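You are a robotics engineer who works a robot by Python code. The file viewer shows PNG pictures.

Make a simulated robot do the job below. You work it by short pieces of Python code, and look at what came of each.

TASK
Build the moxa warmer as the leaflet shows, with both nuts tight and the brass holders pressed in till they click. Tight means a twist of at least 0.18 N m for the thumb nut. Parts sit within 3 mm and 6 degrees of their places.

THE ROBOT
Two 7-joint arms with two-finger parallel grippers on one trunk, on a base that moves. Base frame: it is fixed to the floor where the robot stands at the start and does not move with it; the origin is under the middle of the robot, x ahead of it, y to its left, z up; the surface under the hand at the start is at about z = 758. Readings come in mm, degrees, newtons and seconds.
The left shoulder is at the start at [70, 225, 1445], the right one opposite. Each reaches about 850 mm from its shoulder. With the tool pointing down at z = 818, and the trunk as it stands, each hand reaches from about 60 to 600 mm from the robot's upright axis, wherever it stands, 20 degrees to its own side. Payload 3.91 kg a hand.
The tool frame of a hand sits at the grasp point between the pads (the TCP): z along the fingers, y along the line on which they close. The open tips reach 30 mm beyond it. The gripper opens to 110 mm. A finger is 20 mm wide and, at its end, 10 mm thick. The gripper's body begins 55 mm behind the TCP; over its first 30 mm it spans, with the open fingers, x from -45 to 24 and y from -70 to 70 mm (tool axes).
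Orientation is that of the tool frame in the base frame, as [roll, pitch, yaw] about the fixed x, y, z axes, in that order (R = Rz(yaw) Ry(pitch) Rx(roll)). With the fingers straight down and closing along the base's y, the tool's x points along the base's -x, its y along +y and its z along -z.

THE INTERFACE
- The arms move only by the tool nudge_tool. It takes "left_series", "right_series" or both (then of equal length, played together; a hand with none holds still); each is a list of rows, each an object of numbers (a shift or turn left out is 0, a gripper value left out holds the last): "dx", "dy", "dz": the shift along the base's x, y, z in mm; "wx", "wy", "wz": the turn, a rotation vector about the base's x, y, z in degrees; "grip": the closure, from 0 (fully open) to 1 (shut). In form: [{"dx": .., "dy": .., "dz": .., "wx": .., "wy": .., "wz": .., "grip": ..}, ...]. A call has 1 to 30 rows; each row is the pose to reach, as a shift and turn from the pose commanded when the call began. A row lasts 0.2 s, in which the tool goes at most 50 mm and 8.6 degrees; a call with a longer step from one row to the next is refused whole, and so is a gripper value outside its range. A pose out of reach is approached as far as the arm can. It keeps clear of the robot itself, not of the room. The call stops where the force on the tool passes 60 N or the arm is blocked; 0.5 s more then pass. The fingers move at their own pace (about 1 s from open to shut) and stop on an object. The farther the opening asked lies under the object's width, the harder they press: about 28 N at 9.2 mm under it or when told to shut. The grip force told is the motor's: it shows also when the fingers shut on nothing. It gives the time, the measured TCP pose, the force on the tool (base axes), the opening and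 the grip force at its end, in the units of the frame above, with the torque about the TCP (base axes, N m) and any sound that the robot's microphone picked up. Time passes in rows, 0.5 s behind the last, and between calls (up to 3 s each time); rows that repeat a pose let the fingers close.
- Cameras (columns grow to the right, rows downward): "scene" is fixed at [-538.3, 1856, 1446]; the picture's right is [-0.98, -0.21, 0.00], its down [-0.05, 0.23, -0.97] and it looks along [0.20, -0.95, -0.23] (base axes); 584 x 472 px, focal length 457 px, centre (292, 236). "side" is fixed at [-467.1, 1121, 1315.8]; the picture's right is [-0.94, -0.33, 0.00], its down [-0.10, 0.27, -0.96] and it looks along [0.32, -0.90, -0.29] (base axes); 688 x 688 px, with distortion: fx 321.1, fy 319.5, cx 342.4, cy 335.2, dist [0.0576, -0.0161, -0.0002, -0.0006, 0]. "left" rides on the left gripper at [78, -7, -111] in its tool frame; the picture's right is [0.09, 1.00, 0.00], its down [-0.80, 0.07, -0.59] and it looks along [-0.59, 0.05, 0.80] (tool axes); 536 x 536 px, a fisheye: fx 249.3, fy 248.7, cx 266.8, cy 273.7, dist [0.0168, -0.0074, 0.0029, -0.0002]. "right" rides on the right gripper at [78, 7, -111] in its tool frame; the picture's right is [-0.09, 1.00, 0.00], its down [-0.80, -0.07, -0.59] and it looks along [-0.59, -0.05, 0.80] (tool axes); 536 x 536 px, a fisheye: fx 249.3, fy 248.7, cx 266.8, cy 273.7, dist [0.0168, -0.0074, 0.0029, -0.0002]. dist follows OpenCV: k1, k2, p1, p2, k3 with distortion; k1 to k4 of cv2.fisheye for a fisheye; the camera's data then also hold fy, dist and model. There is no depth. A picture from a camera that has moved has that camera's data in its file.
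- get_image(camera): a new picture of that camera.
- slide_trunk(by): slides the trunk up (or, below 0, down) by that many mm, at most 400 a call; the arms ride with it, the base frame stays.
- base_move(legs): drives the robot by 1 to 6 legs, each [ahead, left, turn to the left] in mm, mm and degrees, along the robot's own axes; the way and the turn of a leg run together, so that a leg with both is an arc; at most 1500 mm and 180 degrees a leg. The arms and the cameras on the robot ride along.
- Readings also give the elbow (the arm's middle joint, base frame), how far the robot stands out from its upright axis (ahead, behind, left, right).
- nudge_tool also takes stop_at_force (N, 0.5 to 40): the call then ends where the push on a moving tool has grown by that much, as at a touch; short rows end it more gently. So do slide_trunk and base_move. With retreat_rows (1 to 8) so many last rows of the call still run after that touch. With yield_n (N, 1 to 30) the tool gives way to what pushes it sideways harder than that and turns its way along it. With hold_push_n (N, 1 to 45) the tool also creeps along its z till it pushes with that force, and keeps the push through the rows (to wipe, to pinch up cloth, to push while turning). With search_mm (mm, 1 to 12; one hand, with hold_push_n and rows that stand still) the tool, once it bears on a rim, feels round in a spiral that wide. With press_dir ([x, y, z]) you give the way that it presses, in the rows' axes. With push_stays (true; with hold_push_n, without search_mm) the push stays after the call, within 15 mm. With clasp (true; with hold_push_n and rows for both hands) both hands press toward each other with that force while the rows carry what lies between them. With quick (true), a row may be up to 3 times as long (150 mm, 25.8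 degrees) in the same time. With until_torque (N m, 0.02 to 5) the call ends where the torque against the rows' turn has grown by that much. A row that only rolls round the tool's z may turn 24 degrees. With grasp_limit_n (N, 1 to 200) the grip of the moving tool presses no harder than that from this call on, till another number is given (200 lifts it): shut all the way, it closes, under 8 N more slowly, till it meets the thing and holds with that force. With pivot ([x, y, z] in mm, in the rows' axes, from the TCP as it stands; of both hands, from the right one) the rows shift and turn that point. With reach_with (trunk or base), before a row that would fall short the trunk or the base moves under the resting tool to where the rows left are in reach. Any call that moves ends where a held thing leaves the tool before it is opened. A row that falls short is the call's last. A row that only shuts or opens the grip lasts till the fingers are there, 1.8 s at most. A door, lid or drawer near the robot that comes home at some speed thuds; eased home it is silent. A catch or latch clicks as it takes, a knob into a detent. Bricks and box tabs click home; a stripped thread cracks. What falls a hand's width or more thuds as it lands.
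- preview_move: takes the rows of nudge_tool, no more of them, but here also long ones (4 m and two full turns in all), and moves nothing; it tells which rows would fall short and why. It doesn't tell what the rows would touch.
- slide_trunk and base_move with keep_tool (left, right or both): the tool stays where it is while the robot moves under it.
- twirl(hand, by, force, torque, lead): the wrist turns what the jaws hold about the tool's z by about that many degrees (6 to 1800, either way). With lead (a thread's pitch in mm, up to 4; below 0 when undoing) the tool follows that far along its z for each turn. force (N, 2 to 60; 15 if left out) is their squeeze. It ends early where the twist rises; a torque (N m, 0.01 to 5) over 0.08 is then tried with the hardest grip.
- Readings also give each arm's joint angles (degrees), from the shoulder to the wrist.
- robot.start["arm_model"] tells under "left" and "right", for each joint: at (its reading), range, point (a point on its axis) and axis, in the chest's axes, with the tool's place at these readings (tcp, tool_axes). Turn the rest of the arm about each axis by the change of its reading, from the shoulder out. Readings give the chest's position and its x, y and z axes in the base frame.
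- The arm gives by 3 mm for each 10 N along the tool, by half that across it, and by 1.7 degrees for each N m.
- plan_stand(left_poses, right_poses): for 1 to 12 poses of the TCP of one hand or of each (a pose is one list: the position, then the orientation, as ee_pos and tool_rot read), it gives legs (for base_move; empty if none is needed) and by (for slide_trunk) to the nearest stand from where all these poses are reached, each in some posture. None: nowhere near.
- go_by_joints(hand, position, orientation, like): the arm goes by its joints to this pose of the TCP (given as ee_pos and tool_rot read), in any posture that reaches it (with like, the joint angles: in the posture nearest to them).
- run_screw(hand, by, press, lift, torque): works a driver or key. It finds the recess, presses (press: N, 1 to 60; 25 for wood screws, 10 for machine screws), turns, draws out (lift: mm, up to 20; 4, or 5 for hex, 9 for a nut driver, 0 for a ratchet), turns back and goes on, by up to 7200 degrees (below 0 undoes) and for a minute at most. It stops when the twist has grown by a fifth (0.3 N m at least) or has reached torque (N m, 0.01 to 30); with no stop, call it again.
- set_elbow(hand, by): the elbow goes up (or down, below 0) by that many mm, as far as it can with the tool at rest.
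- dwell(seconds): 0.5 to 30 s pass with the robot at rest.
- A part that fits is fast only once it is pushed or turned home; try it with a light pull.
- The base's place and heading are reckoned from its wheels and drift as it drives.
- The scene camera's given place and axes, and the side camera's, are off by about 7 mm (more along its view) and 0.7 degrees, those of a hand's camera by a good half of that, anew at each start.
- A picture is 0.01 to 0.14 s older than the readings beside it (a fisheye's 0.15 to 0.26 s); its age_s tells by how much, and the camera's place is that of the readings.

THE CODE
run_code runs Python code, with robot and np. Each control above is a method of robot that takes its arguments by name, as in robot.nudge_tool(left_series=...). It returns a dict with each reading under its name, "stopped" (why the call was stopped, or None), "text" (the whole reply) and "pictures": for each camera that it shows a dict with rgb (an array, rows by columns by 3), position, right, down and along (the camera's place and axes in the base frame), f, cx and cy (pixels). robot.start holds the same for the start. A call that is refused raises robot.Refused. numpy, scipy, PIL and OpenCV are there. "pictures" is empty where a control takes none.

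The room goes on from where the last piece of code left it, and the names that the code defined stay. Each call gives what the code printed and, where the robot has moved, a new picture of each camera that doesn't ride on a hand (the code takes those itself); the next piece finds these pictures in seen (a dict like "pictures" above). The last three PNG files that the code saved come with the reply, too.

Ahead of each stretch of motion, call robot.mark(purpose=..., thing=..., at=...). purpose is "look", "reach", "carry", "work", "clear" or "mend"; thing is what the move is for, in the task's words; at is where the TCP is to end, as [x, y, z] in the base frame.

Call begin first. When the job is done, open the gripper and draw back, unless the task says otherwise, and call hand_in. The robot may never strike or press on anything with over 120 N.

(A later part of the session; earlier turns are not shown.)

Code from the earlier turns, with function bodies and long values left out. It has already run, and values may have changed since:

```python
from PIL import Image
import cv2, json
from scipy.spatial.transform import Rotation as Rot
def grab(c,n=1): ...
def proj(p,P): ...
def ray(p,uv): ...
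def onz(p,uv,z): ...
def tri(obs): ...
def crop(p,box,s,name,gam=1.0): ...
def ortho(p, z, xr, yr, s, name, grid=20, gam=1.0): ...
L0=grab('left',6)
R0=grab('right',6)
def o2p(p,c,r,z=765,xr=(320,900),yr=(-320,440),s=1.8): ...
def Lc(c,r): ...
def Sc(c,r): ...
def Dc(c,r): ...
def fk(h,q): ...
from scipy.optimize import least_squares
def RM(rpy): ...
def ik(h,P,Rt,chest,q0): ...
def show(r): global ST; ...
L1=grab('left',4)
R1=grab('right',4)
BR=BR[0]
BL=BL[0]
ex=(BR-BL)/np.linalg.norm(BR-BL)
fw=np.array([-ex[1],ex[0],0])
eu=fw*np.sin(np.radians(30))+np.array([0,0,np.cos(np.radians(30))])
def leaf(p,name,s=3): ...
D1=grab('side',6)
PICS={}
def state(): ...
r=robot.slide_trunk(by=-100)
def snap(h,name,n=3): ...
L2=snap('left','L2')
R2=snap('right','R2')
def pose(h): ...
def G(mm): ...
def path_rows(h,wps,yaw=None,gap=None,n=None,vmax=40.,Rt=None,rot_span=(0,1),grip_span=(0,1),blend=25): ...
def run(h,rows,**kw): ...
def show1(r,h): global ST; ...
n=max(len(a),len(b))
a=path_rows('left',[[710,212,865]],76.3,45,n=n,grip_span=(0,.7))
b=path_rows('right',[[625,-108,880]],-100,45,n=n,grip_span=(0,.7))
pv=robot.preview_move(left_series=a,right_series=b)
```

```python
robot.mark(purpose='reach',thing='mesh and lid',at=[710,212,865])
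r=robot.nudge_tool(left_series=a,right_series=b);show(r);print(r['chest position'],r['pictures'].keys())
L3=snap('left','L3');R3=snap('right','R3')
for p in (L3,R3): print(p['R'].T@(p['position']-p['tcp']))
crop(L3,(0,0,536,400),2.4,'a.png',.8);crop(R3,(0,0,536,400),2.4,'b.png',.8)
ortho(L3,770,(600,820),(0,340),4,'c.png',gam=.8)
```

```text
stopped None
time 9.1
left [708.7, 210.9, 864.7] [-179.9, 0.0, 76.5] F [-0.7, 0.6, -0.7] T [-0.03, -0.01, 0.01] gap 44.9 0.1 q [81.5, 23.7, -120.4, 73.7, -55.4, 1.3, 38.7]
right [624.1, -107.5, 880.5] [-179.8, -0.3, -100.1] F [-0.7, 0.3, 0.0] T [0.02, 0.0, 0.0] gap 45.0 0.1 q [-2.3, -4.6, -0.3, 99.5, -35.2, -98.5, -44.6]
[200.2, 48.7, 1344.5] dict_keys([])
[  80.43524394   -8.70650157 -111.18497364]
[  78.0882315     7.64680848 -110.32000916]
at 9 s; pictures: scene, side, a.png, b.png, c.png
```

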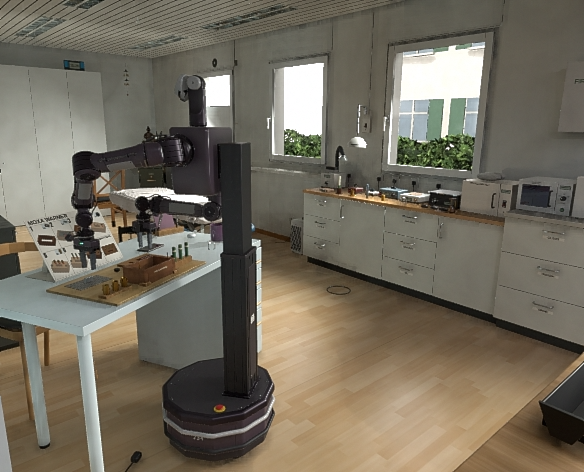

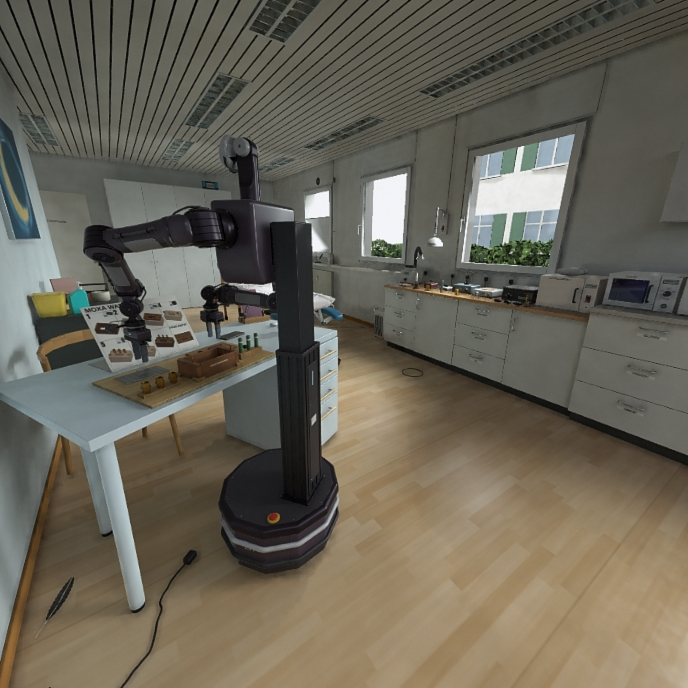

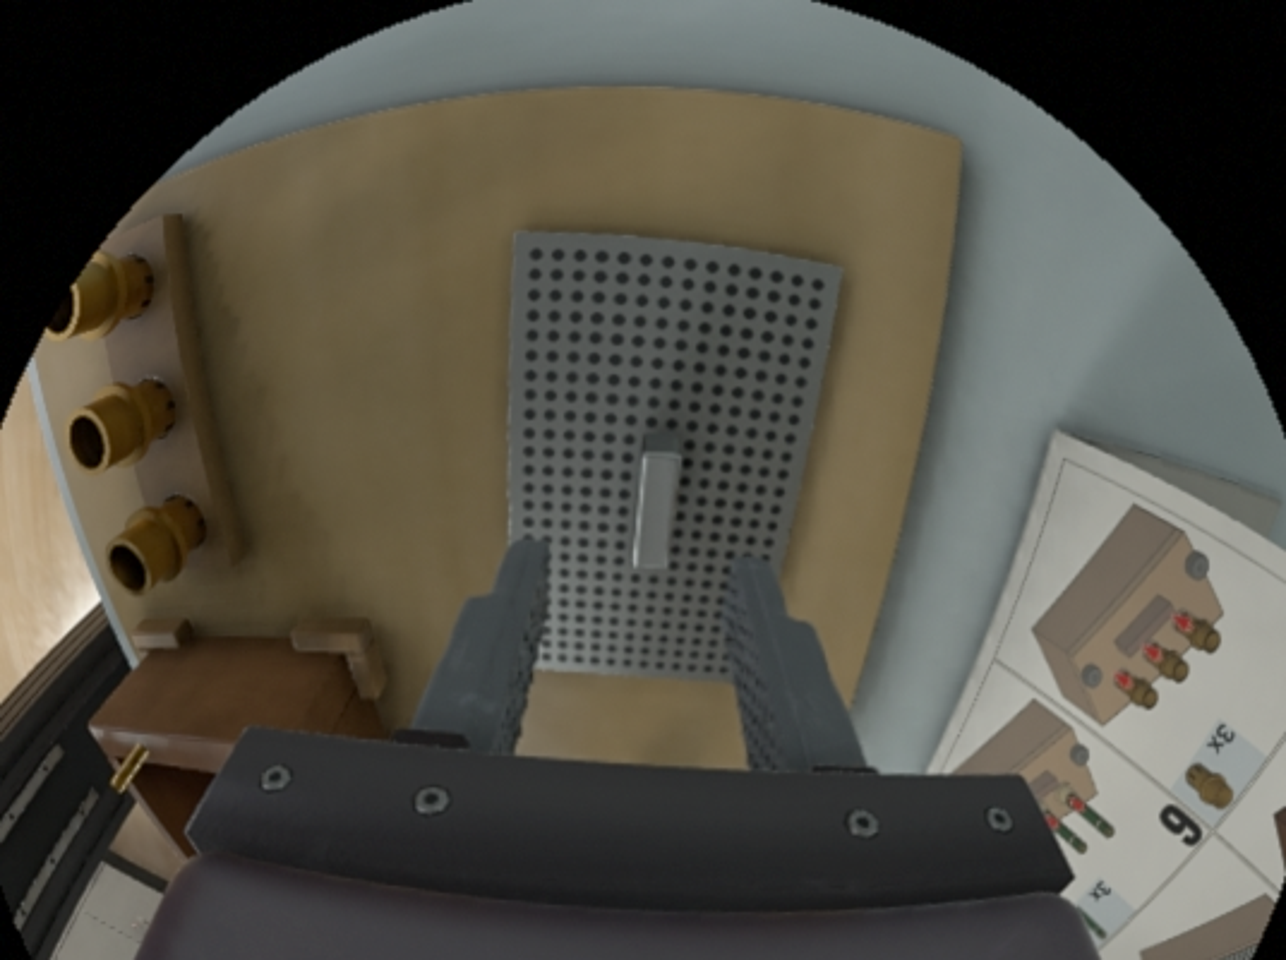

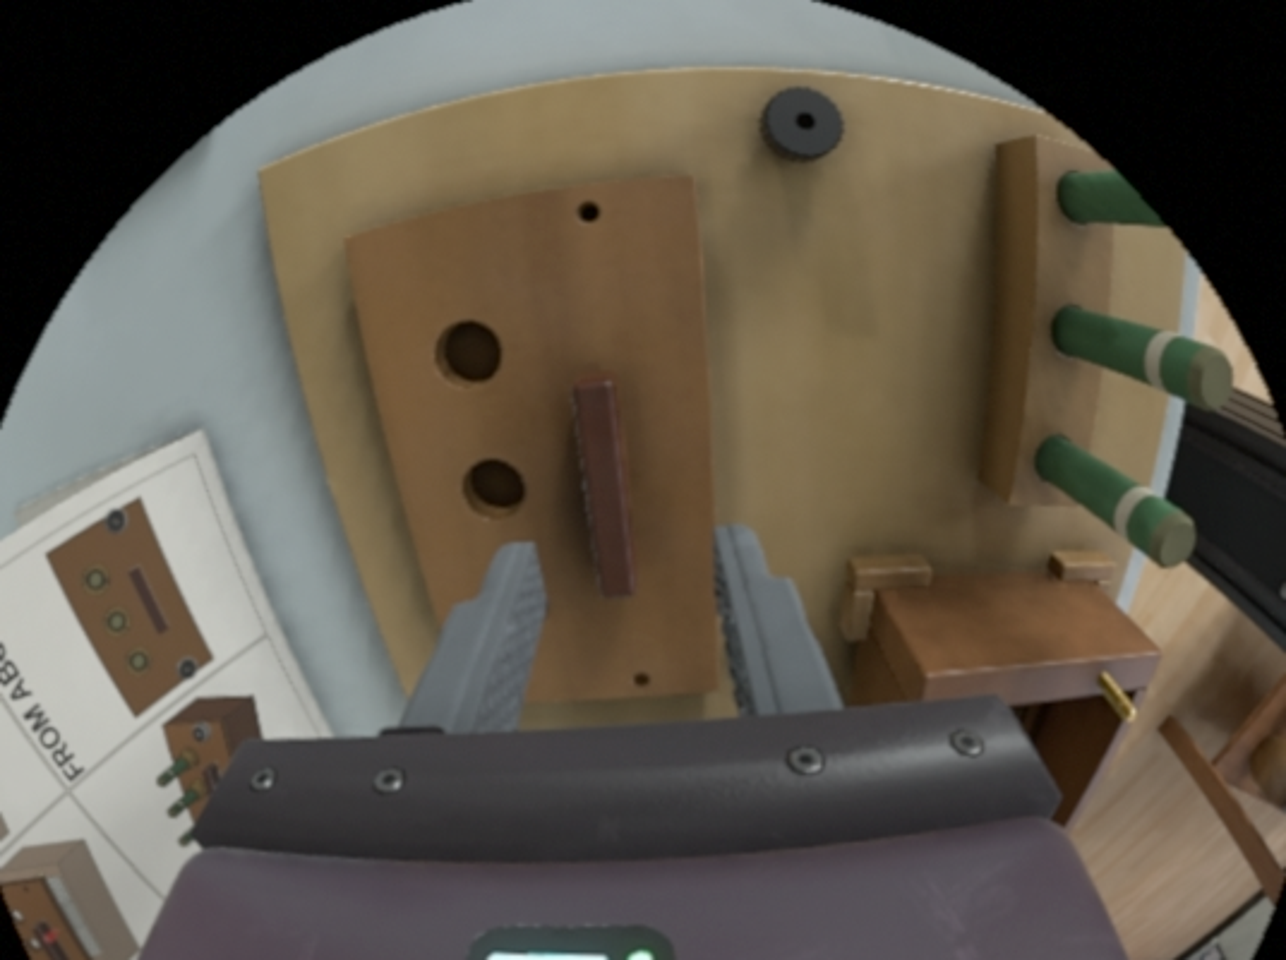

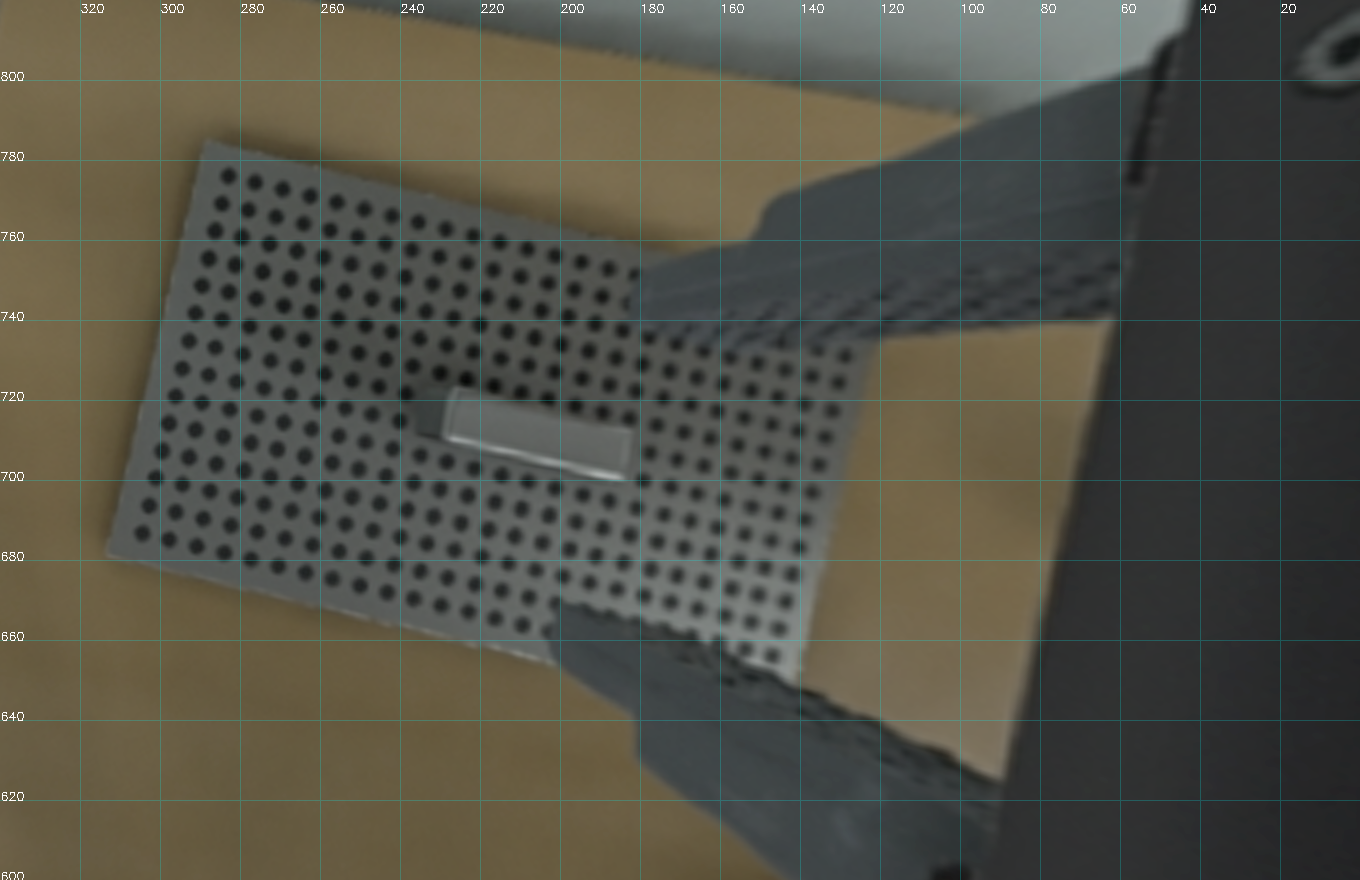

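```python
from scipy import ndimage as ndi
CT={'left':np.array([78.,-7,-111]),'right':np.array([78.,7,-111])}
def orthn(M):
    u,s,v=np.linalg.svd(M);return u@v
def camR(p): return orthn(np.array([p['right'],p['down'],p['along']]).T)
for nme,p,h in (('L0',L0,'left'),('L1',L1,'left'),('R0',R0,'right'),('R1',R1,'right')): p['hand']=h;PICS[nme]=p
for h,p in (('left',L0),('right',R0)):
    Rr=RM(robot.start[h+'_tool_rot']);print(Rr.T@(p['position']-robot.start[h+'_ee_pos']),(Rr.T@camR(p)).T.round(4))
def sample(p,P,ch=None):
    uv=proj(p,P);im=p['rgb'].astype(float)
    if ch=='rgb': return np.stack([ndi.map_coordinates(im[...,k],[uv[...,1],uv[...,0]],order=1) for k in range(3)],-1)
    return ndi.map_coordinates(im.mean(2),[uv[...,1],uv[...,0]],order=3)
def dots(p,corners,z=770):
    # corners: (i,j)->(x,y) approx
    src=np.float32(list(corners.keys()));dst=np.float32(list(corners.values()))
    H,_=cv2.findHomography(src,dst);out={}
    g=np.arange(-3.2,3.21,.4);A,B=np.meshgrid(g,g,indexing='ij');m=np.hypot(A,B)<3.2
    for i in range(24):
        for j in range(14):
            c=cv2.perspectiveTransform(np.float32([[[i,j]]]),H)[0,0].astype(float);c0=c.copy()
            for it in range(3):
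                uv=proj(p,np.stack([c[0]+A,c[1]+B,A*0+z],-1));v=ndi.map_coordinates(p['gray'],[uv[...,1],uv[...,0]],order=1)
                ring=v[m&(np.hypot(A,B)>2.7)];w=np.clip(np.median(ring)-v,0,None)*m
                if w.sum()==0: break
                c=c+np.array([(w*A).sum(),(w*B).sum()])/w.sum()
            con=np.median(ring)-v[8,8]
            if con>12 and ring.std()<.16*con and np.linalg.norm(c-c0)<1.2: out[(i,j)]=proj(p,[c[0],c[1],z])
    return out
def oc(c,r): return (820-r/4,340-c/4)
for p in (L1,L2,L3): p['gray']=p['rgb'].astype(float).mean(2)
DOT={'L3':dots(L3,{(0,0):oc(228,176),(0,13):oc(142,534),(23,13):oc(773,656),(23,2):oc(846,355)}),
'L2':dots(L2,{(0,0):oc(250,190),(0,13):oc(166,537),(23,13):oc(777,685),(23,0):oc(861,337)}),
'L1':dots(L1,{(0,0):oc(248,200),(0,13):oc(164,547),(23,13):oc(773,693),(23,0):oc(857,346)})}
print({k:len(v) for k,v in DOT.items()})
def adj(p,dt,dr):
    q=dict(p);Rn=Rot.from_rotvec(np.radians(dr)).as_matrix()@camR(p)
    q['position']=np.array(p['position'])+dt;q['right'],q['down'],q['along']=Rn.T;return q
for k,d in DOT.items():
    ij=np.array(list(d.keys()),float)-[11.5,6.5];uv=np.array(list(d.values()))
    def f(x):
        a=np.radians(x[2]);u=np.array([-np.cos(a),-np.sin(a),0]);v=np.array([-np.sin(a),np.cos(a),0])
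        P=np.array([x[0],x[1],770])+ij[:,:1]*u*x[3]+ij[:,1:]*v*x[4]
        return (proj(adj(PICS[k],np.zeros(3),[x[5],x[6],0]),P)-uv).ravel()
    s=least_squares(f,[710,212,76.3,7,7,0,0],loss='soft_l1',f_scale=.2);print(k,s.x.round(3),s.fun.std())
```

```text
[  80.28476082   -5.93979197 -111.6600468 ] [[ 9.040e-02  9.959e-01  5.000e-04]
 [-7.996e-01  7.280e-02 -5.962e-01]
 [-5.938e-01  5.350e-02  8.029e-01]]
[  81.08906505    5.99427697 -111.30733207] [[-0.0894  0.996   0.0029]
 [-0.7993 -0.07   -0.5968]
 [-0.5942 -0.0557  0.8024]]
{'L3': 111, 'L2': 309, 'L1': 301}
L3 [7.01412e+02 2.15780e+02 7.91390e+01 7.01500e+00 7.04200e+00 2.88000e-01
 3.93400e+00] 0.9427612652227517
L2 [ 7.13007e+02  2.11585e+02  7.64150e+01  6.83600e+00  6.88000e+00
  1.40000e-02 -3.40000e-01] 0.07455330181228806
L1 [ 7.10684e+02  2.12728e+02  7.64540e+01  6.80400e+00  6.84800e+00
  7.20000e-02 -2.81000e-01] 0.07811472525488256
at 9 s; pictures: none, as the robot has not moved
```

```python
DOT['L3']=dots(L3,{(0,0):oc(228,176),(0,13):oc(142,534),(23,12):oc(773,656),(23,1):oc(846,355)})
k='L3';d=DOT[k];ij=np.array(list(d.keys()),float)-[11.5,6.5];uv=np.array(list(d.values()))
s=least_squares(f,[710,212,76.3,7,7,0,0],loss='soft_l1',f_scale=.2);print(k,len(d),s.x.round(3).tolist(),s.fun.std())
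r=robot.dwell(seconds=0.5);show(r);print(r['chest position'],r['chest axes'],r['robot x, y, heading'])
L3b=snap('left','L3b');R3b=snap('right','R3b')
for p,q in ((L3b,L3),(R3b,R3)): print(p['R'].T@(p['position']-p['tcp']),p['position']-q['position'],(p['R'].T@camR(p)).T.round(4).tolist(),np.abs(p['rgb'].astype(float)-q['rgb']).mean())
L3b['gray']=L3b['rgb'].astype(float).mean(2)
DOT['L3b']=dots(L3b,{kk:tuple(onz(L3b,DOT['L3'][kk],770)[:2]) for kk in [(0,0),(0,13),(22,11),(22,2)]})
print(np.mean([DOT['L3b'][kk]-DOT['L3'][kk] for kk in DOT['L3'] if kk in DOT['L3b']],0))
```

```text
L3 285 [711.964, 214.153, 76.399, 7.006, 7.062, -0.368, 0.143] 0.08136328502604206
stopped None
time 9.6
left [708.6, 210.6, 864.4] [-179.8, 0.0, 76.5] F [-0.4, -0.5, -0.3] T [-0.01, 0.0, -0.01] gap 44.9 0.0 q [81.5, 23.7, -120.4, 73.7, -55.4, 1.3, 38.7]
right [624.2, -107.5, 880.4] [-179.8, -0.3, -100.1] F [-0.1, -0.1, 0.4] T [-0.02, 0.01, 0.01] gap 45.0 0.1 q [-2.3, -4.6, -0.3, 99.4, -35.2, -98.5, -44.6]
[200.4, 48.6, 1344.5] [[1.0, 0.007, -0.0039], [-0.007, 1.0, -0.0003], [0.0039, 0.0004, 1.0]] [195.5, 48.1, 0.2]
[  80.45858847   -8.80295713 -111.06994862] [ 0.  -0.3 -0.4] [[0.0886, 0.9961, -0.0009], [-0.8006, 0.0707, -0.595], [-0.5926, 0.0534, 0.8037]] 1.053766846736467
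[  78.07069507    7.54835844 -110.31975732] [ 0.2  0.  -0.1] [[-0.0872, 0.9962, -0.0027], [-0.8005, -0.0717, -0.595], [-0.5929, -0.0497, 0.8037]] 0.9970669042845474
[-0.24929054 -0.31201453]
at 10 s; pictures: scene, side
```

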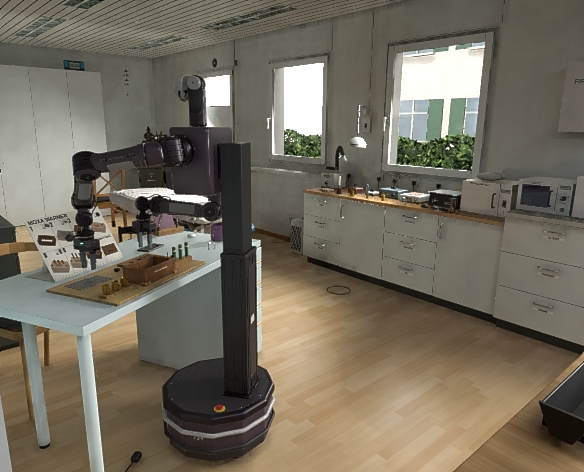

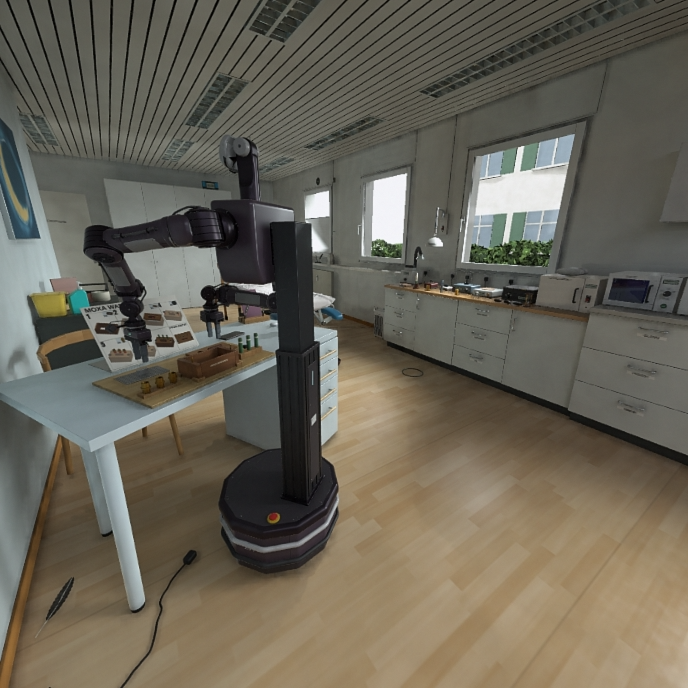

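```python
def mosaic(items,name,cols=2,s=10,gam=.7):
    ims=[]
    for p,(u,v),w in items:
        im=(255*(p['rgb']/255.)**gam).astype(np.uint8)
        c=np.array(Image.fromarray(im).crop((u,v,u+w[0],v+w[1])).resize((w[0]*s,w[1]*s),Image.BICUBIC))
        ims.append(c)
    rows=[np.hstack(ims[i:i+cols]) for i in range(0,len(ims),cols)]
    Image.fromarray(np.vstack(rows)).save(name)
mosaic([(L0,(130,215),(64,50)),(L0,(335,230),(64,50)),(L3,(185,218),(64,50)),(L3,(290,225),(64,50))],'a.png')
mosaic([(R0,(130,225),(64,50)),(R0,(335,210),(64,50)),(R3,(185,220),(64,50)),(R3,(285,212),(64,50))],'b.png')
```

```text
at 10 s; pictures: a.png, b.png
```

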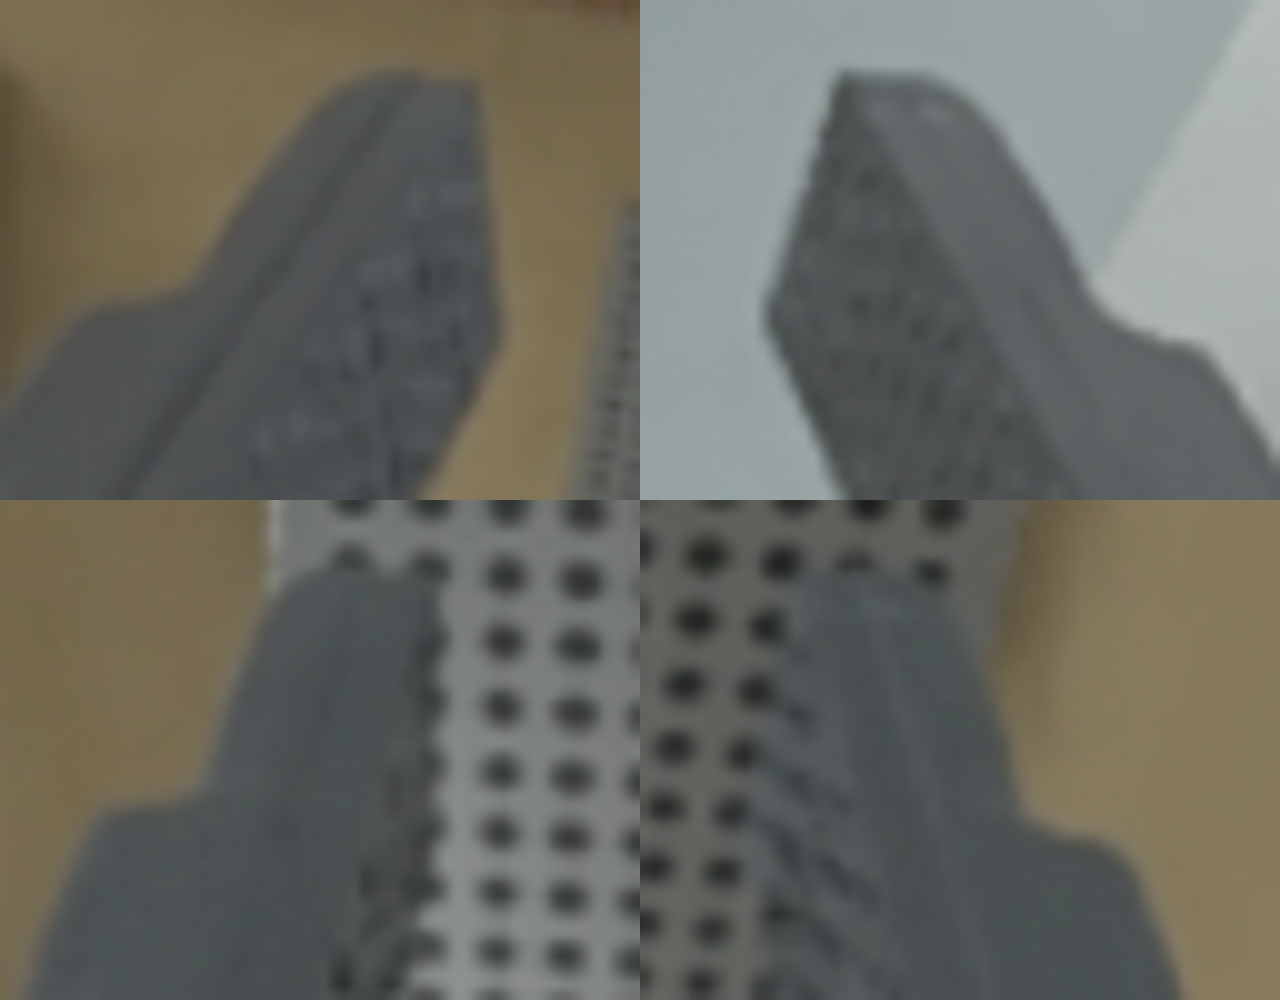

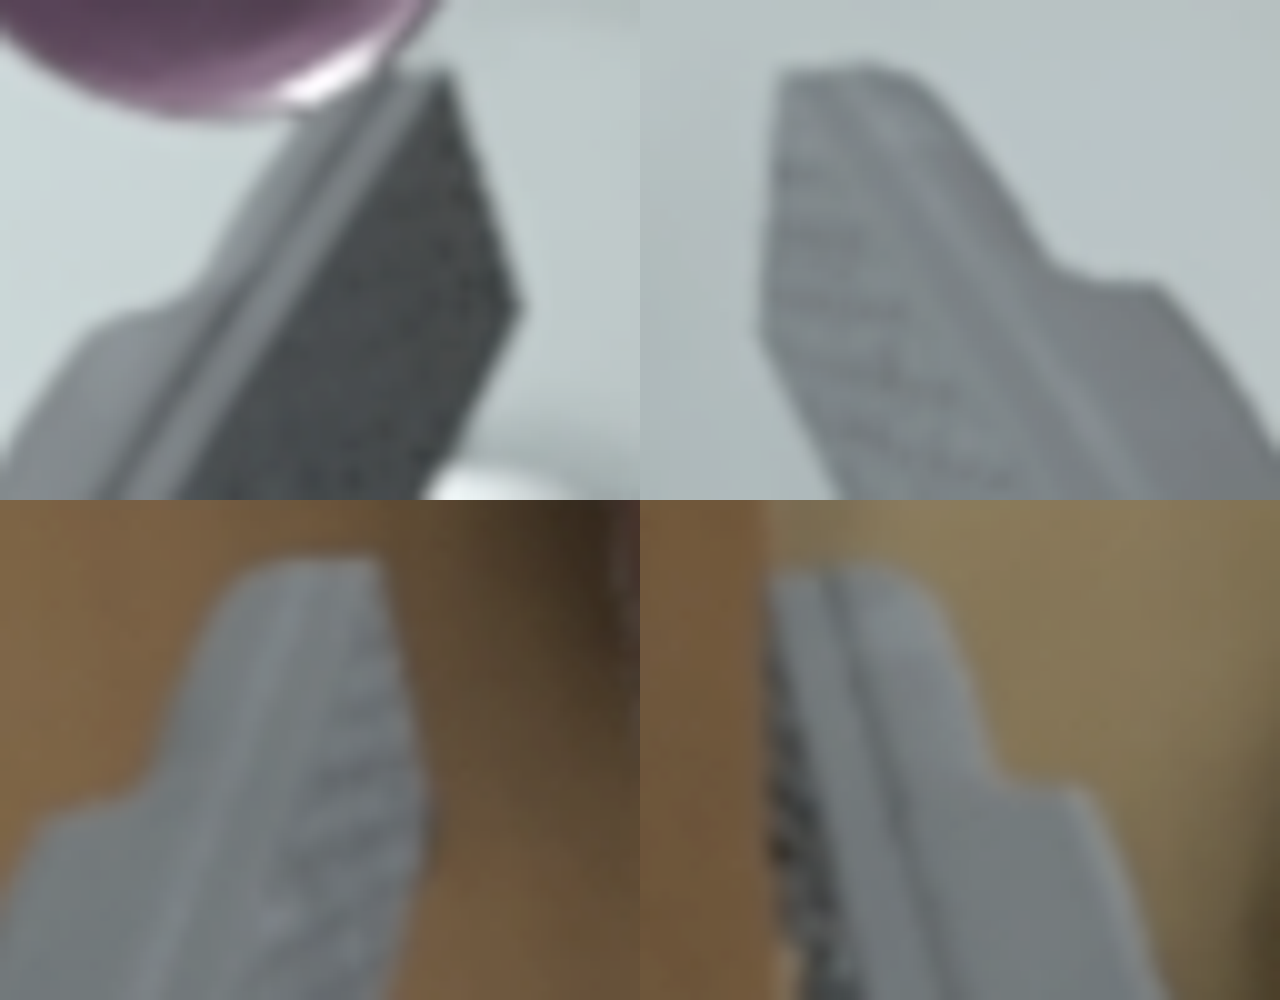

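```python
FING={'left':[(1,-55,(177.1,222.5)),(-1,-55,(179.8,249.5)),(1,55,(354.3,236.5)),(-1,55,(346.8,261.0))],
'right':[(1,-55,(174.6,231.1)),(-1,-55,(182.1,255.3)),(1,55,(348.4,216.7)),(-1,55,(346.2,243.3)),(1,-22.5,(222.4,225.0)),(-1,-22.5,(228.1,251.5)),(1,22.5,(297.1,218.7))]}
RC={'left':orthn(np.array([[.0885,.9961,0],[-.8007,.0711,-.5948],[-.5925,.0526,.8038]]).T),'right':orthn(np.array([[-.0885,.9961,0],[-.8007,-.0711,-.5948],[-.5925,-.0526,.8038]]).T)}
def circ(p,c,rad,z,search=6,fixr=False,sign=None,arc=None,dr=.7):
    th=np.linspace(0,2*np.pi,48,endpoint=False) if arc is None else np.radians(np.linspace(arc[0],arc[1],40))
    U=np.stack([np.cos(th),np.sin(th),0*th],-1)
    im=p['rgb'].astype(float)
    def sc(C,r):
        C=np.atleast_2d(C);C=np.c_[C,np.full(len(C),z)][:,None,:]
        v=[]
        for rr in (r-dr,r+dr):
            uv=proj(p,C+rr*U)
            v.append(np.stack([ndi.map_coordinates(im[...,k],[uv[...,1],uv[...,0]],order=1) for k in range(3)],-1))
        d=np.linalg.norm(v[1]-v[0],axis=-1) if sign is None else np.clip(sign*(v[1]-v[0]).sum(-1),0,None)
        return np.sqrt(d+1).mean(1)
    g=np.arange(-search,search+.01,.5);C=np.stack(np.meshgrid(g+c[0],g+c[1]),-1).reshape(-1,2)
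    c0=C[np.argmax(sc(C,rad))]
    from scipy.optimize import minimize
    x0=np.r_[c0,rad]
    s=minimize(lambda x:-sc(x[:2],rad if fixr else x[2])[0],x0,method='Nelder-Mead',options=dict(initial_simplex=np.vstack([x0,x0+np.eye(3)*.4]),xatol=.02,fatol=1e-3))
    return np.r_[s.x[:2],z],(rad if fixr else s.x[2]),-s.fun
def patch(p,C,rad=None,half=20,s=4,label='',gam=.7):
    im=ortho(p,C[2],(C[0]-half,C[0]+half),(C[1]-half,C[1]+half),s,None,grid=0,gam=gam)[:2*half*s,:2*half*s].copy()
    if rad:
        for t in np.linspace(0,2*np.pi,24,endpoint=False): cv2.circle(im,(int(round(half*s+rad*s*np.cos(t))),int(round(half*s+rad*s*np.sin(t)))),0,(0,255,255),1)
    cv2.putText(im,label,(2,12),0,.4,(255,255,255),1);return im
def sheet(ims,name,cols=8):
    ims=list(ims)
    while len(ims)%cols: ims.append(ims[0]*0)
    Image.fromarray(np.vstack([np.hstack(ims[i:i+cols]) for i in range(0,len(ims),cols)])).save(name)
FE={'h1':((680,-67,783),12.2,'L0 L1 R0 R1 R2'),'h2':((671,-119,783),12.2,'L0 L1 R0 R1 R2 R3'),'h3':((662,-171,783),12.2,'L0 L1 R0 R1 R2 R3'),
'sL':((641,-17,783),3.3,'L0 L1 L2 R1 R3'),'sR':((607,-205,783),3.3,'L0 L1 R0 R1 R2 R3'),'nR':((533,-221,787),2.7,'R0 R1 R3'),'nL':((681,48,787),2.7,'L1 L2'),
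'b1':((525,243,822),9.5,'L0 L1 L2 L3'),'b2':((534,293,822),9.5,'L0 L1 L2 L3'),'b3':((543,343,822),9.5,'L0 L1 L2')}
OBS=[];ims=[]
for k,(C,rad,pl) in FE.items():
    for pn in pl.split():
        c,rr,scv=circ(PICS[pn],C,rad,C[2],search=7,sign=1,fixr=rad<5,dr=1)
        OBS.append((k,pn,proj(PICS[pn],c),.3));ims.append(patch(PICS[pn],c,rr,label=k+' '+pn));print(k,pn,c.round(1),round(rr,1),round(scv,1))
sheet(ims,'a.png')
```

```text
h1 L0 [683.8 -71.6 783. ] 11.7 6.9
h1 L1 [678.7 -70.1 783. ] 12.0 7.8
h1 R0 [680.2 -72.7 783. ] 11.9 5.9
h1 R1 [676.4 -67.2 783. ] 11.6 6.7
h1 R2 [677.8 -67.6 783. ] 12.0 7.0
h2 L0 [ 674.1 -123.1  783. ] 11.8 6.8
h2 L1 [ 669.6 -121.1  783. ] 11.7 7.8
h2 R0 [ 670.7 -124.3  783. ] 11.5 5.6
h2 R1 [ 667.8 -119.2  783. ] 11.7 7.0
h2 R2 [ 668.6 -119.8  783. ] 11.7 7.1
h2 R3 [ 675.4 -124.6  783. ] 11.9 9.0
h3 L0 [ 664.7 -174.8  783. ] 11.6 7.3
h3 L1 [ 660.7 -173.   783. ] 11.8 8.2
h3 R0 [ 661.1 -176.3  783. ] 11.7 6.5
h3 R1 [ 658.6 -171.1  783. ] 11.6 7.6
h3 R2 [ 659.2 -171.8  783. ] 11.8 8.1
h3 R3 [ 666.2 -175.6  783. ] 11.8 10.2
sL L0 [644.5 -21.3 783. ] 3.3 7.5
sL L1 [639.5 -19.3 783. ] 3.3 8.9
sL L2 [641.3 -19.7 783. ] 3.3 9.2
sL R1 [637.  -15.5 783. ] 3.3 6.5
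sL R3 [645.5 -23.8 783. ] 3.3 9.0
sR L0 [ 610.6 -208.6  783. ] 3.3 7.6
sR L1 [ 606.5 -206.8  783. ] 3.3 8.1
sR R0 [ 606.9 -209.6  783. ] 3.3 7.1
sR R1 [ 604.8 -205.4  783. ] 3.3 9.0
sR R2 [ 604.9 -206.4  783. ] 3.3 9.8
sR R3 [ 612.8 -209.2  783. ] 3.3 12.6
nR R0 [ 532.6 -224.8  787. ] 2.7 5.6
nR R1 [ 529.7 -221.2  787. ] 2.7 6.6
nR R3 [ 538.4 -225.2  787. ] 2.7 10.0
nL L1 [679.2  47.4 787. ] 2.7 6.5
nL L2 [681.   46.7 787. ] 2.7 6.8
b1 L0 [522.5 243.  822. ] 9.7 7.9
b1 L1 [520.7 241.4 822. ] 9.8 3.0
b1 L2 [516.2 243.5 822. ] 10.0 8.8
b1 L3 [517.7 247.8 822. ] 10.0 11.0
b2 L0 [531.3 292.9 822. ] 9.5 8.4
b2 L1 [529.8 299.9 822. ] 10.0 3.6
b2 L2 [524.8 293.3 822. ] 10.0 9.8
b2 L3 [526.1 297.9 822. ] 10.0 14.5
b3 L0 [540.2 342.5 822. ] 9.6 9.0
b3 L1 [532.2 346.  822. ] 12.0 6.3
b3 L2 [536.5 348.7 822. ] 9.3 4.4
at 10 s; pictures: a.png
```

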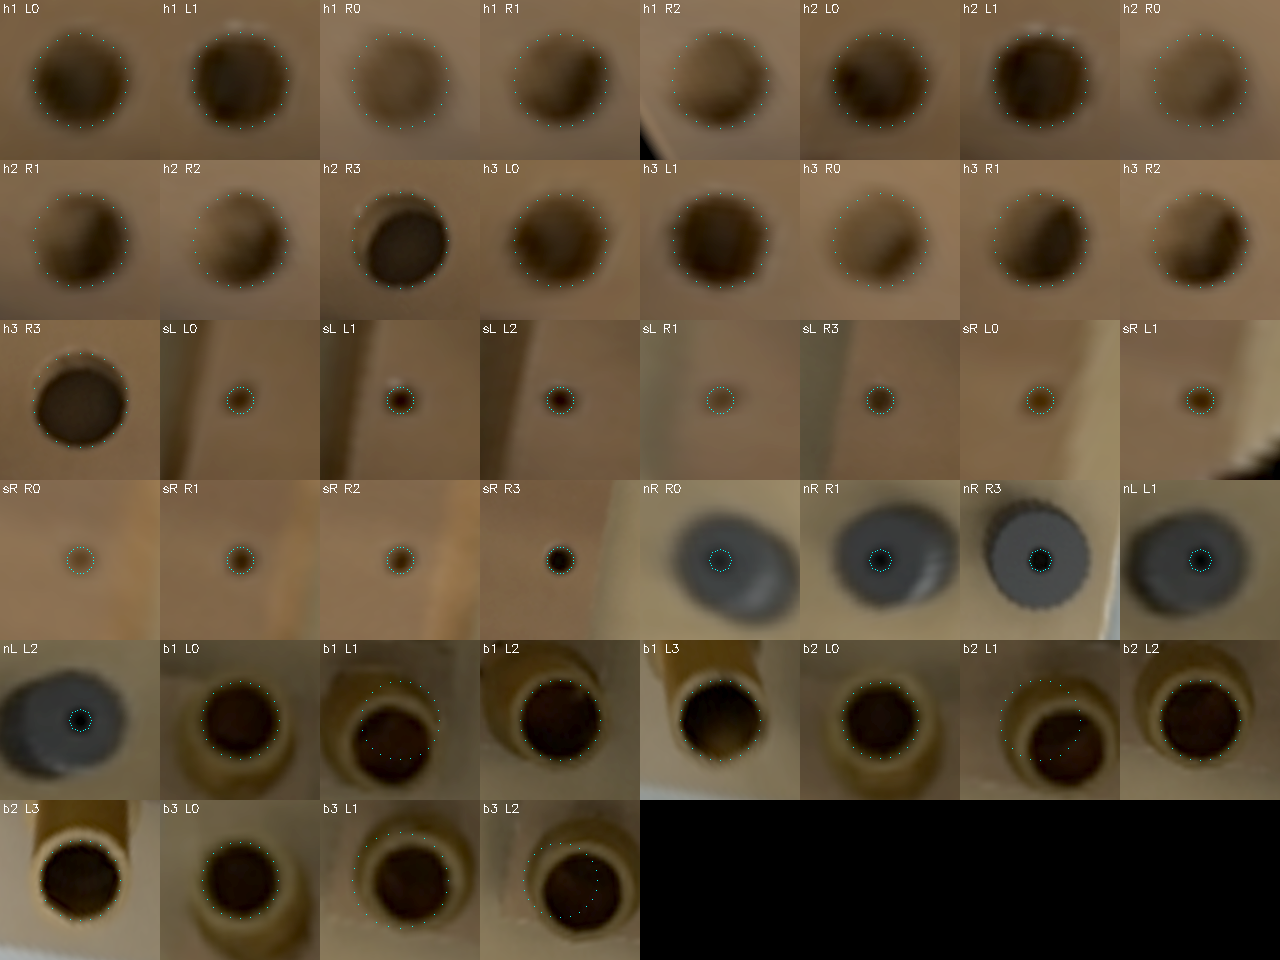

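```python
OBS=[o for o in OBS if (o[0],o[1]) not in [('b1','L1'),('b2','L1'),('b3','L1'),('b3','L2')]]
for k,pn,C in [('b1','L1',(516,243)),('b2','L1',(525,293)),('b3','L1',(533,343)),('b3','L2',(533,343))]:
    c,rr,scv=circ(PICS[pn],C,9.8,822,search=5,sign=1,dr=1);print(k,pn,c,rr,scv);OBS.append((k,pn,proj(PICS[pn],c),.3))
PT0={k:np.array(v[0],float) for k,v in FE.items()}
for ij in [(0,0),(0,13),(22,11),(22,2),(8,0),(8,13)]:
    for pn in ('L1','L2','L3'):
        if ij in DOT[pn]: OBS.append((ij,pn,DOT[pn][ij],.12));PT0[ij]=onz(PICS[pn],DOT[pn][ij],772)
def toolpose(p):
    h=p['hand'];Rt=camR(p)@RC[h].T;return np.array(p['position'])-Rt@CT[h],Rt
CAL={'left':np.zeros(6),'right':np.zeros(6)}
def mkcam(p,t,Rt,cal):
    h=p['hand'];q=dict(p);Rn=Rt@Rot.from_rotvec(np.radians(cal[3:])).as_matrix()@RC[h]
    q['position']=t+Rt@(CT[h]+cal[:3]);q['right'],q['down'],q['along']=Rn.T;q['t']=t;q['Rt']=Rt;return q
def C_(p):
    if isinstance(p,str): p=PICS[p]
    return mkcam(p,*toolpose(p),CAL[p['hand']])
def T_(p):
    if isinstance(p,str): p=PICS[p]
    return mkcam(p,np.zeros(3),np.eye(3),CAL[p['hand']])
LEVEL=[['h1','h2','h3','sL','sR'],['b1','b2','b3'],['nL','nR'],[k for k in PT0 if isinstance(k,tuple)]]
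def bundle(sp=.4,sr=.04,verbose=True,wf=1):
    pk=list(PT0.keys());pn=sorted(set(o[1] for o in OBS));tp={n:toolpose(PICS[n]) for n in pn}
    def unpack(x):
        cal={'left':x[:6],'right':x[6:12]};bs=x[12:15];w=x[15];tz=x[16]
        dp=dict(zip(pn,x[17:17+6*len(pn)].reshape(-1,6)));P=dict(zip(pk,x[17+6*len(pn):].reshape(-1,3)))
        return cal,bs,w,tz,dp,P
    def cams(x):
        cal,bs,w,tz,dp,P=unpack(x);cs={}
        for n in pn:
            t,Rt=tp[n];t=t+dp[n][:3];Rt=Rot.from_rotvec(np.radians(dp[n][3:])).as_matrix()@Rt
            if n in('L0','R0'):
                Z=Rot.from_euler('z',bs[2],degrees=True).as_matrix();t=Z@(t-[500,0,0])+[500+bs[0],bs[1],0];Rt=Z@Rt
            cs[n]=mkcam(PICS[n],t,Rt,cal[PICS[n]['hand']])
        return cs
    def f(x):
        cal,bs,w,tz,dp,P=unpack(x);cs=cams(x)
        res=[(proj(cs[n],P[k])-uv)/s for k,n,uv,s in OBS]
        for h in FING:
            c=mkcam(L0 if h=='left' else R0,np.zeros(3),np.eye(3),cal[h])
            res+=[wf*(proj(c,[sx*w,y,tz])-uv)/.4 for sx,y,uv in FING[h]]
        res+=[cal[h]/[3,3,3,.4,.4,.4] for h in cal]+[bs/[5,5,.3],[(tz-30)/1,(w-10)/2]]+[dp[n]/([sp]*3+[sr]*3) for n in pn]
        return np.concatenate(res)
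    x0=np.r_[CAL['left'],CAL['right'],0,0,0,10,30,np.zeros(6*len(pn)),np.concatenate([PT0[k] for k in pk])]
    s=least_squares(f,x0,loss='soft_l1',f_scale=2,max_nfev=30)
    cal,bs,w,tz,dp,P=unpack(s.x)
    if verbose:
        sd=np.sqrt(np.diag(np.linalg.pinv(s.jac.T@s.jac)))
        print('cost',s.cost,'n',len(s.fun),{h:v.round(2).tolist() for h,v in cal.items()},'sd',sd[:12].round(2),bs.round(2),round(w,2),round(tz,2))
        print('fing',(s.fun[2*len(OBS):2*len(OBS)+22]*.4).round(1).tolist())
        for n in pn: print(n,dp[n].round(2).tolist())
        for k in pk: print(k,P[k].round(1).tolist(),end='; ')
        print()
    return cal,P,cams(s.x)
cal,PP,CS=bundle(wf=0.01)
cal,PP,CS=bundle()
```

```text
b1 L1 [514.24918294 243.62357785 822.        ] 10.007525297918214 8.187397606074326
b2 L1 [522.66584597 293.32238225 822.        ] 9.825019084404046 8.798744099712449
b3 L1 [531.29462397 343.16961047 822.        ] 9.830563095920557 9.034320416408915
b3 L2 [533.36057909 343.2617311  822.        ] 10.025043584881423 9.987865012404608
cost 14.882344073525228 n 211 {'left': [-3.2, 0.54, 1.34, -0.0, -0.33, 0.22], 'right': [-2.97, 4.09, -1.18, 0.36, -0.47, 0.12]} sd [0.77 0.85 2.33 0.12 0.14 0.12 1.23 0.94 2.32 0.12 0.19 0.14] [-4.39  1.99  0.36] 9.99 29.98
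fing [0.0, -0.0, 0.0, -0.0, -0.0, -0.1, -0.0, -0.0, 0.0, -0.0, 0.0, -0.0, -0.0, -0.0, -0.0, -0.0, 0.0, -0.0, 0.0, -0.0, -0.0, -0.0]
L0 [0.05, -0.14, -0.3, 0.01, 0.0, 0.01]
L1 [0.55, 0.06, -0.06, -0.01, -0.02, -0.0]
L2 [-0.56, 0.12, 0.55, -0.01, 0.01, -0.0]
L3 [-0.04, -0.0, -0.14, -0.0, -0.0, -0.01]
R0 [-0.07, 0.15, 0.1, 0.01, -0.0, 0.01]
R1 [0.03, -0.19, -0.15, -0.02, -0.0, -0.01]
R2 [0.13, 0.01, -0.02, -0.0, -0.0, -0.0]
R3 [-0.09, -0.02, 0.09, -0.0, 0.0, 0.01]
h1 [683.0, -67.8, 784.1]; h2 [673.9, -119.2, 783.9]; h3 [664.6, -170.6, 783.9]; sL [644.1, -17.4, 784.0]; sR [610.8, -204.3, 783.3]; nR [536.2, -220.1, 787.1]; nL [683.3, 50.9, 791.0]; b1 [521.0, 245.4, 824.0]; b2 [529.6, 294.6, 823.8]; b3 [538.3, 344.0, 824.1]; (0, 0) [772.9, 278.8, 778.1]; (0, 13) [687.9, 299.6, 778.8]; (22, 11) [666.1, 154.7, 778.9]; (22, 2) [724.7, 140.1, 778.9]; (8, 0) [760.2, 226.8, 777.7]; (8, 13) [675.2, 247.9, 778.7]; 
cost 24.29015327480854 n 211 {'left': [-2.67, 1.48, 6.84, 0.07, -0.41, 0.18], 'right': [-5.29, 3.63, 2.3, 0.24, -0.26, -0.04]} sd [0.35 0.31 1.08 0.07 0.1  0.08 0.44 0.32 1.08 0.09 0.15 0.08] [-4.26  1.84  0.41] 9.58 29.22
fing [-0.0, 0.2, 0.2, -0.2, 0.1, -0.2, 0.0, 0.3, -0.0, -0.4, 0.0, 0.2, 0.0, -0.1, -0.0, 0.0, 0.6, 0.1, 0.1, -0.1, -0.6, 0.4]
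L0 [0.11, -0.17, -0.37, 0.02, 0.0, 0.01]
L1 [0.58, 0.03, 0.01, -0.01, -0.02, -0.0]
L2 [-0.42, 0.01, 0.57, -0.01, 0.01, 0.0]
L3 [-0.29, 0.3, -0.24, 0.0, 0.0, -0.02]
R0 [-0.13, 0.18, 0.13, 0.02, 0.0, 0.01]
R1 [0.12, -0.12, -0.16, -0.02, -0.0, -0.02]
R2 [-0.03, 0.04, -0.05, -0.0, 0.0, 0.01]
R3 [0.11, -0.28, 0.16, -0.0, -0.0, 0.0]
h1 [683.2, -66.4, 780.3]; h2 [674.3, -117.8, 780.0]; h3 [665.2, -169.2, 779.8]; sL [644.2, -16.1, 780.1]; sR [611.4, -203.1, 779.2]; nR [536.6, -219.2, 783.3]; nL [683.7, 51.1, 785.7]; b1 [521.1, 245.7, 818.5]; b2 [529.6, 294.9, 818.2]; b3 [538.3, 344.4, 818.4]; (0, 0) [773.4, 279.2, 772.1]; (0, 13) [688.3, 300.0, 772.6]; (22, 11) [666.5, 154.7, 773.1]; (22, 2) [725.2, 140.1, 773.0]; (8, 0) [760.7, 227.1, 771.7]; (8, 13) [675.6, 248.2, 772.6];
at 10 s; pictures: none, as the robot has not moved
```

```python
CAL={h:v.copy() for h,v in cal.items()}
def rortho(p,z,c,yaw,hl,hw,s,name=None,grid=10,gam=.7):
    # local frame: a = along yaw (picture left), b = yaw-90 (picture up)
    a=np.radians(yaw);ua=np.array([np.cos(a),np.sin(a),0]);ub=np.array([np.sin(a),-np.cos(a),0])
    B,A=np.meshgrid(hw-np.arange(int(2*hw*s))/s,hl-np.arange(int(2*hl*s))/s,indexing='ij')
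    uv=proj(p,np.array([c[0],c[1],z])+A[...,None]*ua+B[...,None]*ub).astype(np.float32)
    im=cv2.remap(p['rgb'],uv[...,0],uv[...,1],cv2.INTER_CUBIC);im=(255*(im/255.)**gam).astype(np.uint8)
    if grid:
        ov=im.copy()
        ks=[k for k in range(-400,401,grid)]
        for k in ks:
            cv2.line(ov,(0,int(round((hw-k)*s))),(im.shape[1],int(round((hw-k)*s))),(0,255,255),1);cv2.line(ov,(int(round((hl-k)*s)),0),(int(round((hl-k)*s)),im.shape[0]),(0,255,255),1)
        im=cv2.addWeighted(im,.82,ov,.18,0)
        for k in ks:
            cv2.putText(im,str(k),(0,int((hw-k)*s)),0,.35,(255,255,255),1);cv2.putText(im,str(k),(int((hl-k)*s),10),0,.35,(255,255,255),1)
    if name: Image.fromarray(im).save(name)
    return im
def c24(c,r): return (c/2.4-.5,r/2.4-.5)
print('studL top',tri([(CS['L0'],Lc(763,315)),(CS['L1'],(316/2-.5,62/2-.5)),(CS['L3'],c24(116,788))]))
print('studL base',tri([(CS['L0'],Lc(778,300)),(CS['L1'],(329/2-.5,68/2-.5)),(CS['L3'],c24(142,751))]))
print('studR top',tri([(CS['L0'],Lc(324,255)),(CS['R3'],c24(1131,716))]))
print('studR base',tri([(CS['L0'],Lc(352,244)),(CS['R3'],c24(1104,679))]))
print('NR',tri([(CS['L0'],Lc(342,168)),(CS['R3'],c24(1160,654))]),'FR',tri([(CS['L0'],Lc(344,428)),(CS['R3'],c24(924,678))]))
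print('NL',tri([(CS['L0'],Lc(815,218)),(CS['L3'],c24(88,726))]))
print('tab',tri([(C_('L2'),proj(L2,[*oc(461,411),770])),(C_('L3'),proj(L3,[*oc(448,437),770]))]))
rortho(CS['L0'],838,(490,85),80,130,85,5,'a.png')
rortho(C_('L3b'),772,(710,212),76.4,100,65,6,'b.png')
print(toolpose(L3b)[0])
```

```text
studL top (array([488.5, 175.6, 861.3]), [[-0.4, 0.5], [0.1, -0.5], [0.1, -0.6]])
studL base (array([487.6, 175.3, 839.1]), [[-0.1, 0.2], [-0.3, -0.1], [-0.2, -0.6]])
studR top (array([453.9, -11. , 860.2]), [[-0.2, -0.2], [-0.4, 0.2]])
studR base (array([454.1, -12.4, 839. ]), [[-0.1, -0.1], [-0.3, 0.1]])
NR (array([421.4, -15.2, 837.1]), [[-0.2, -0.2], [-0.4, 0.2]]) FR (array([536.9, -35.2, 837.3]), [[0.1, 0.1], [0.3, -0.2]])
NL (array([456.3, 189.6, 838.3]), [[0.4, -0.1], [0.3, 0.5]])
tab (array([712.1, 233.7, 793.5]), [[-0.5, 0.0], [-0.1, -0.8]])
[707.52425259 213.36954746 864.49458598]
at 10 s; pictures: a.png, b.png
```

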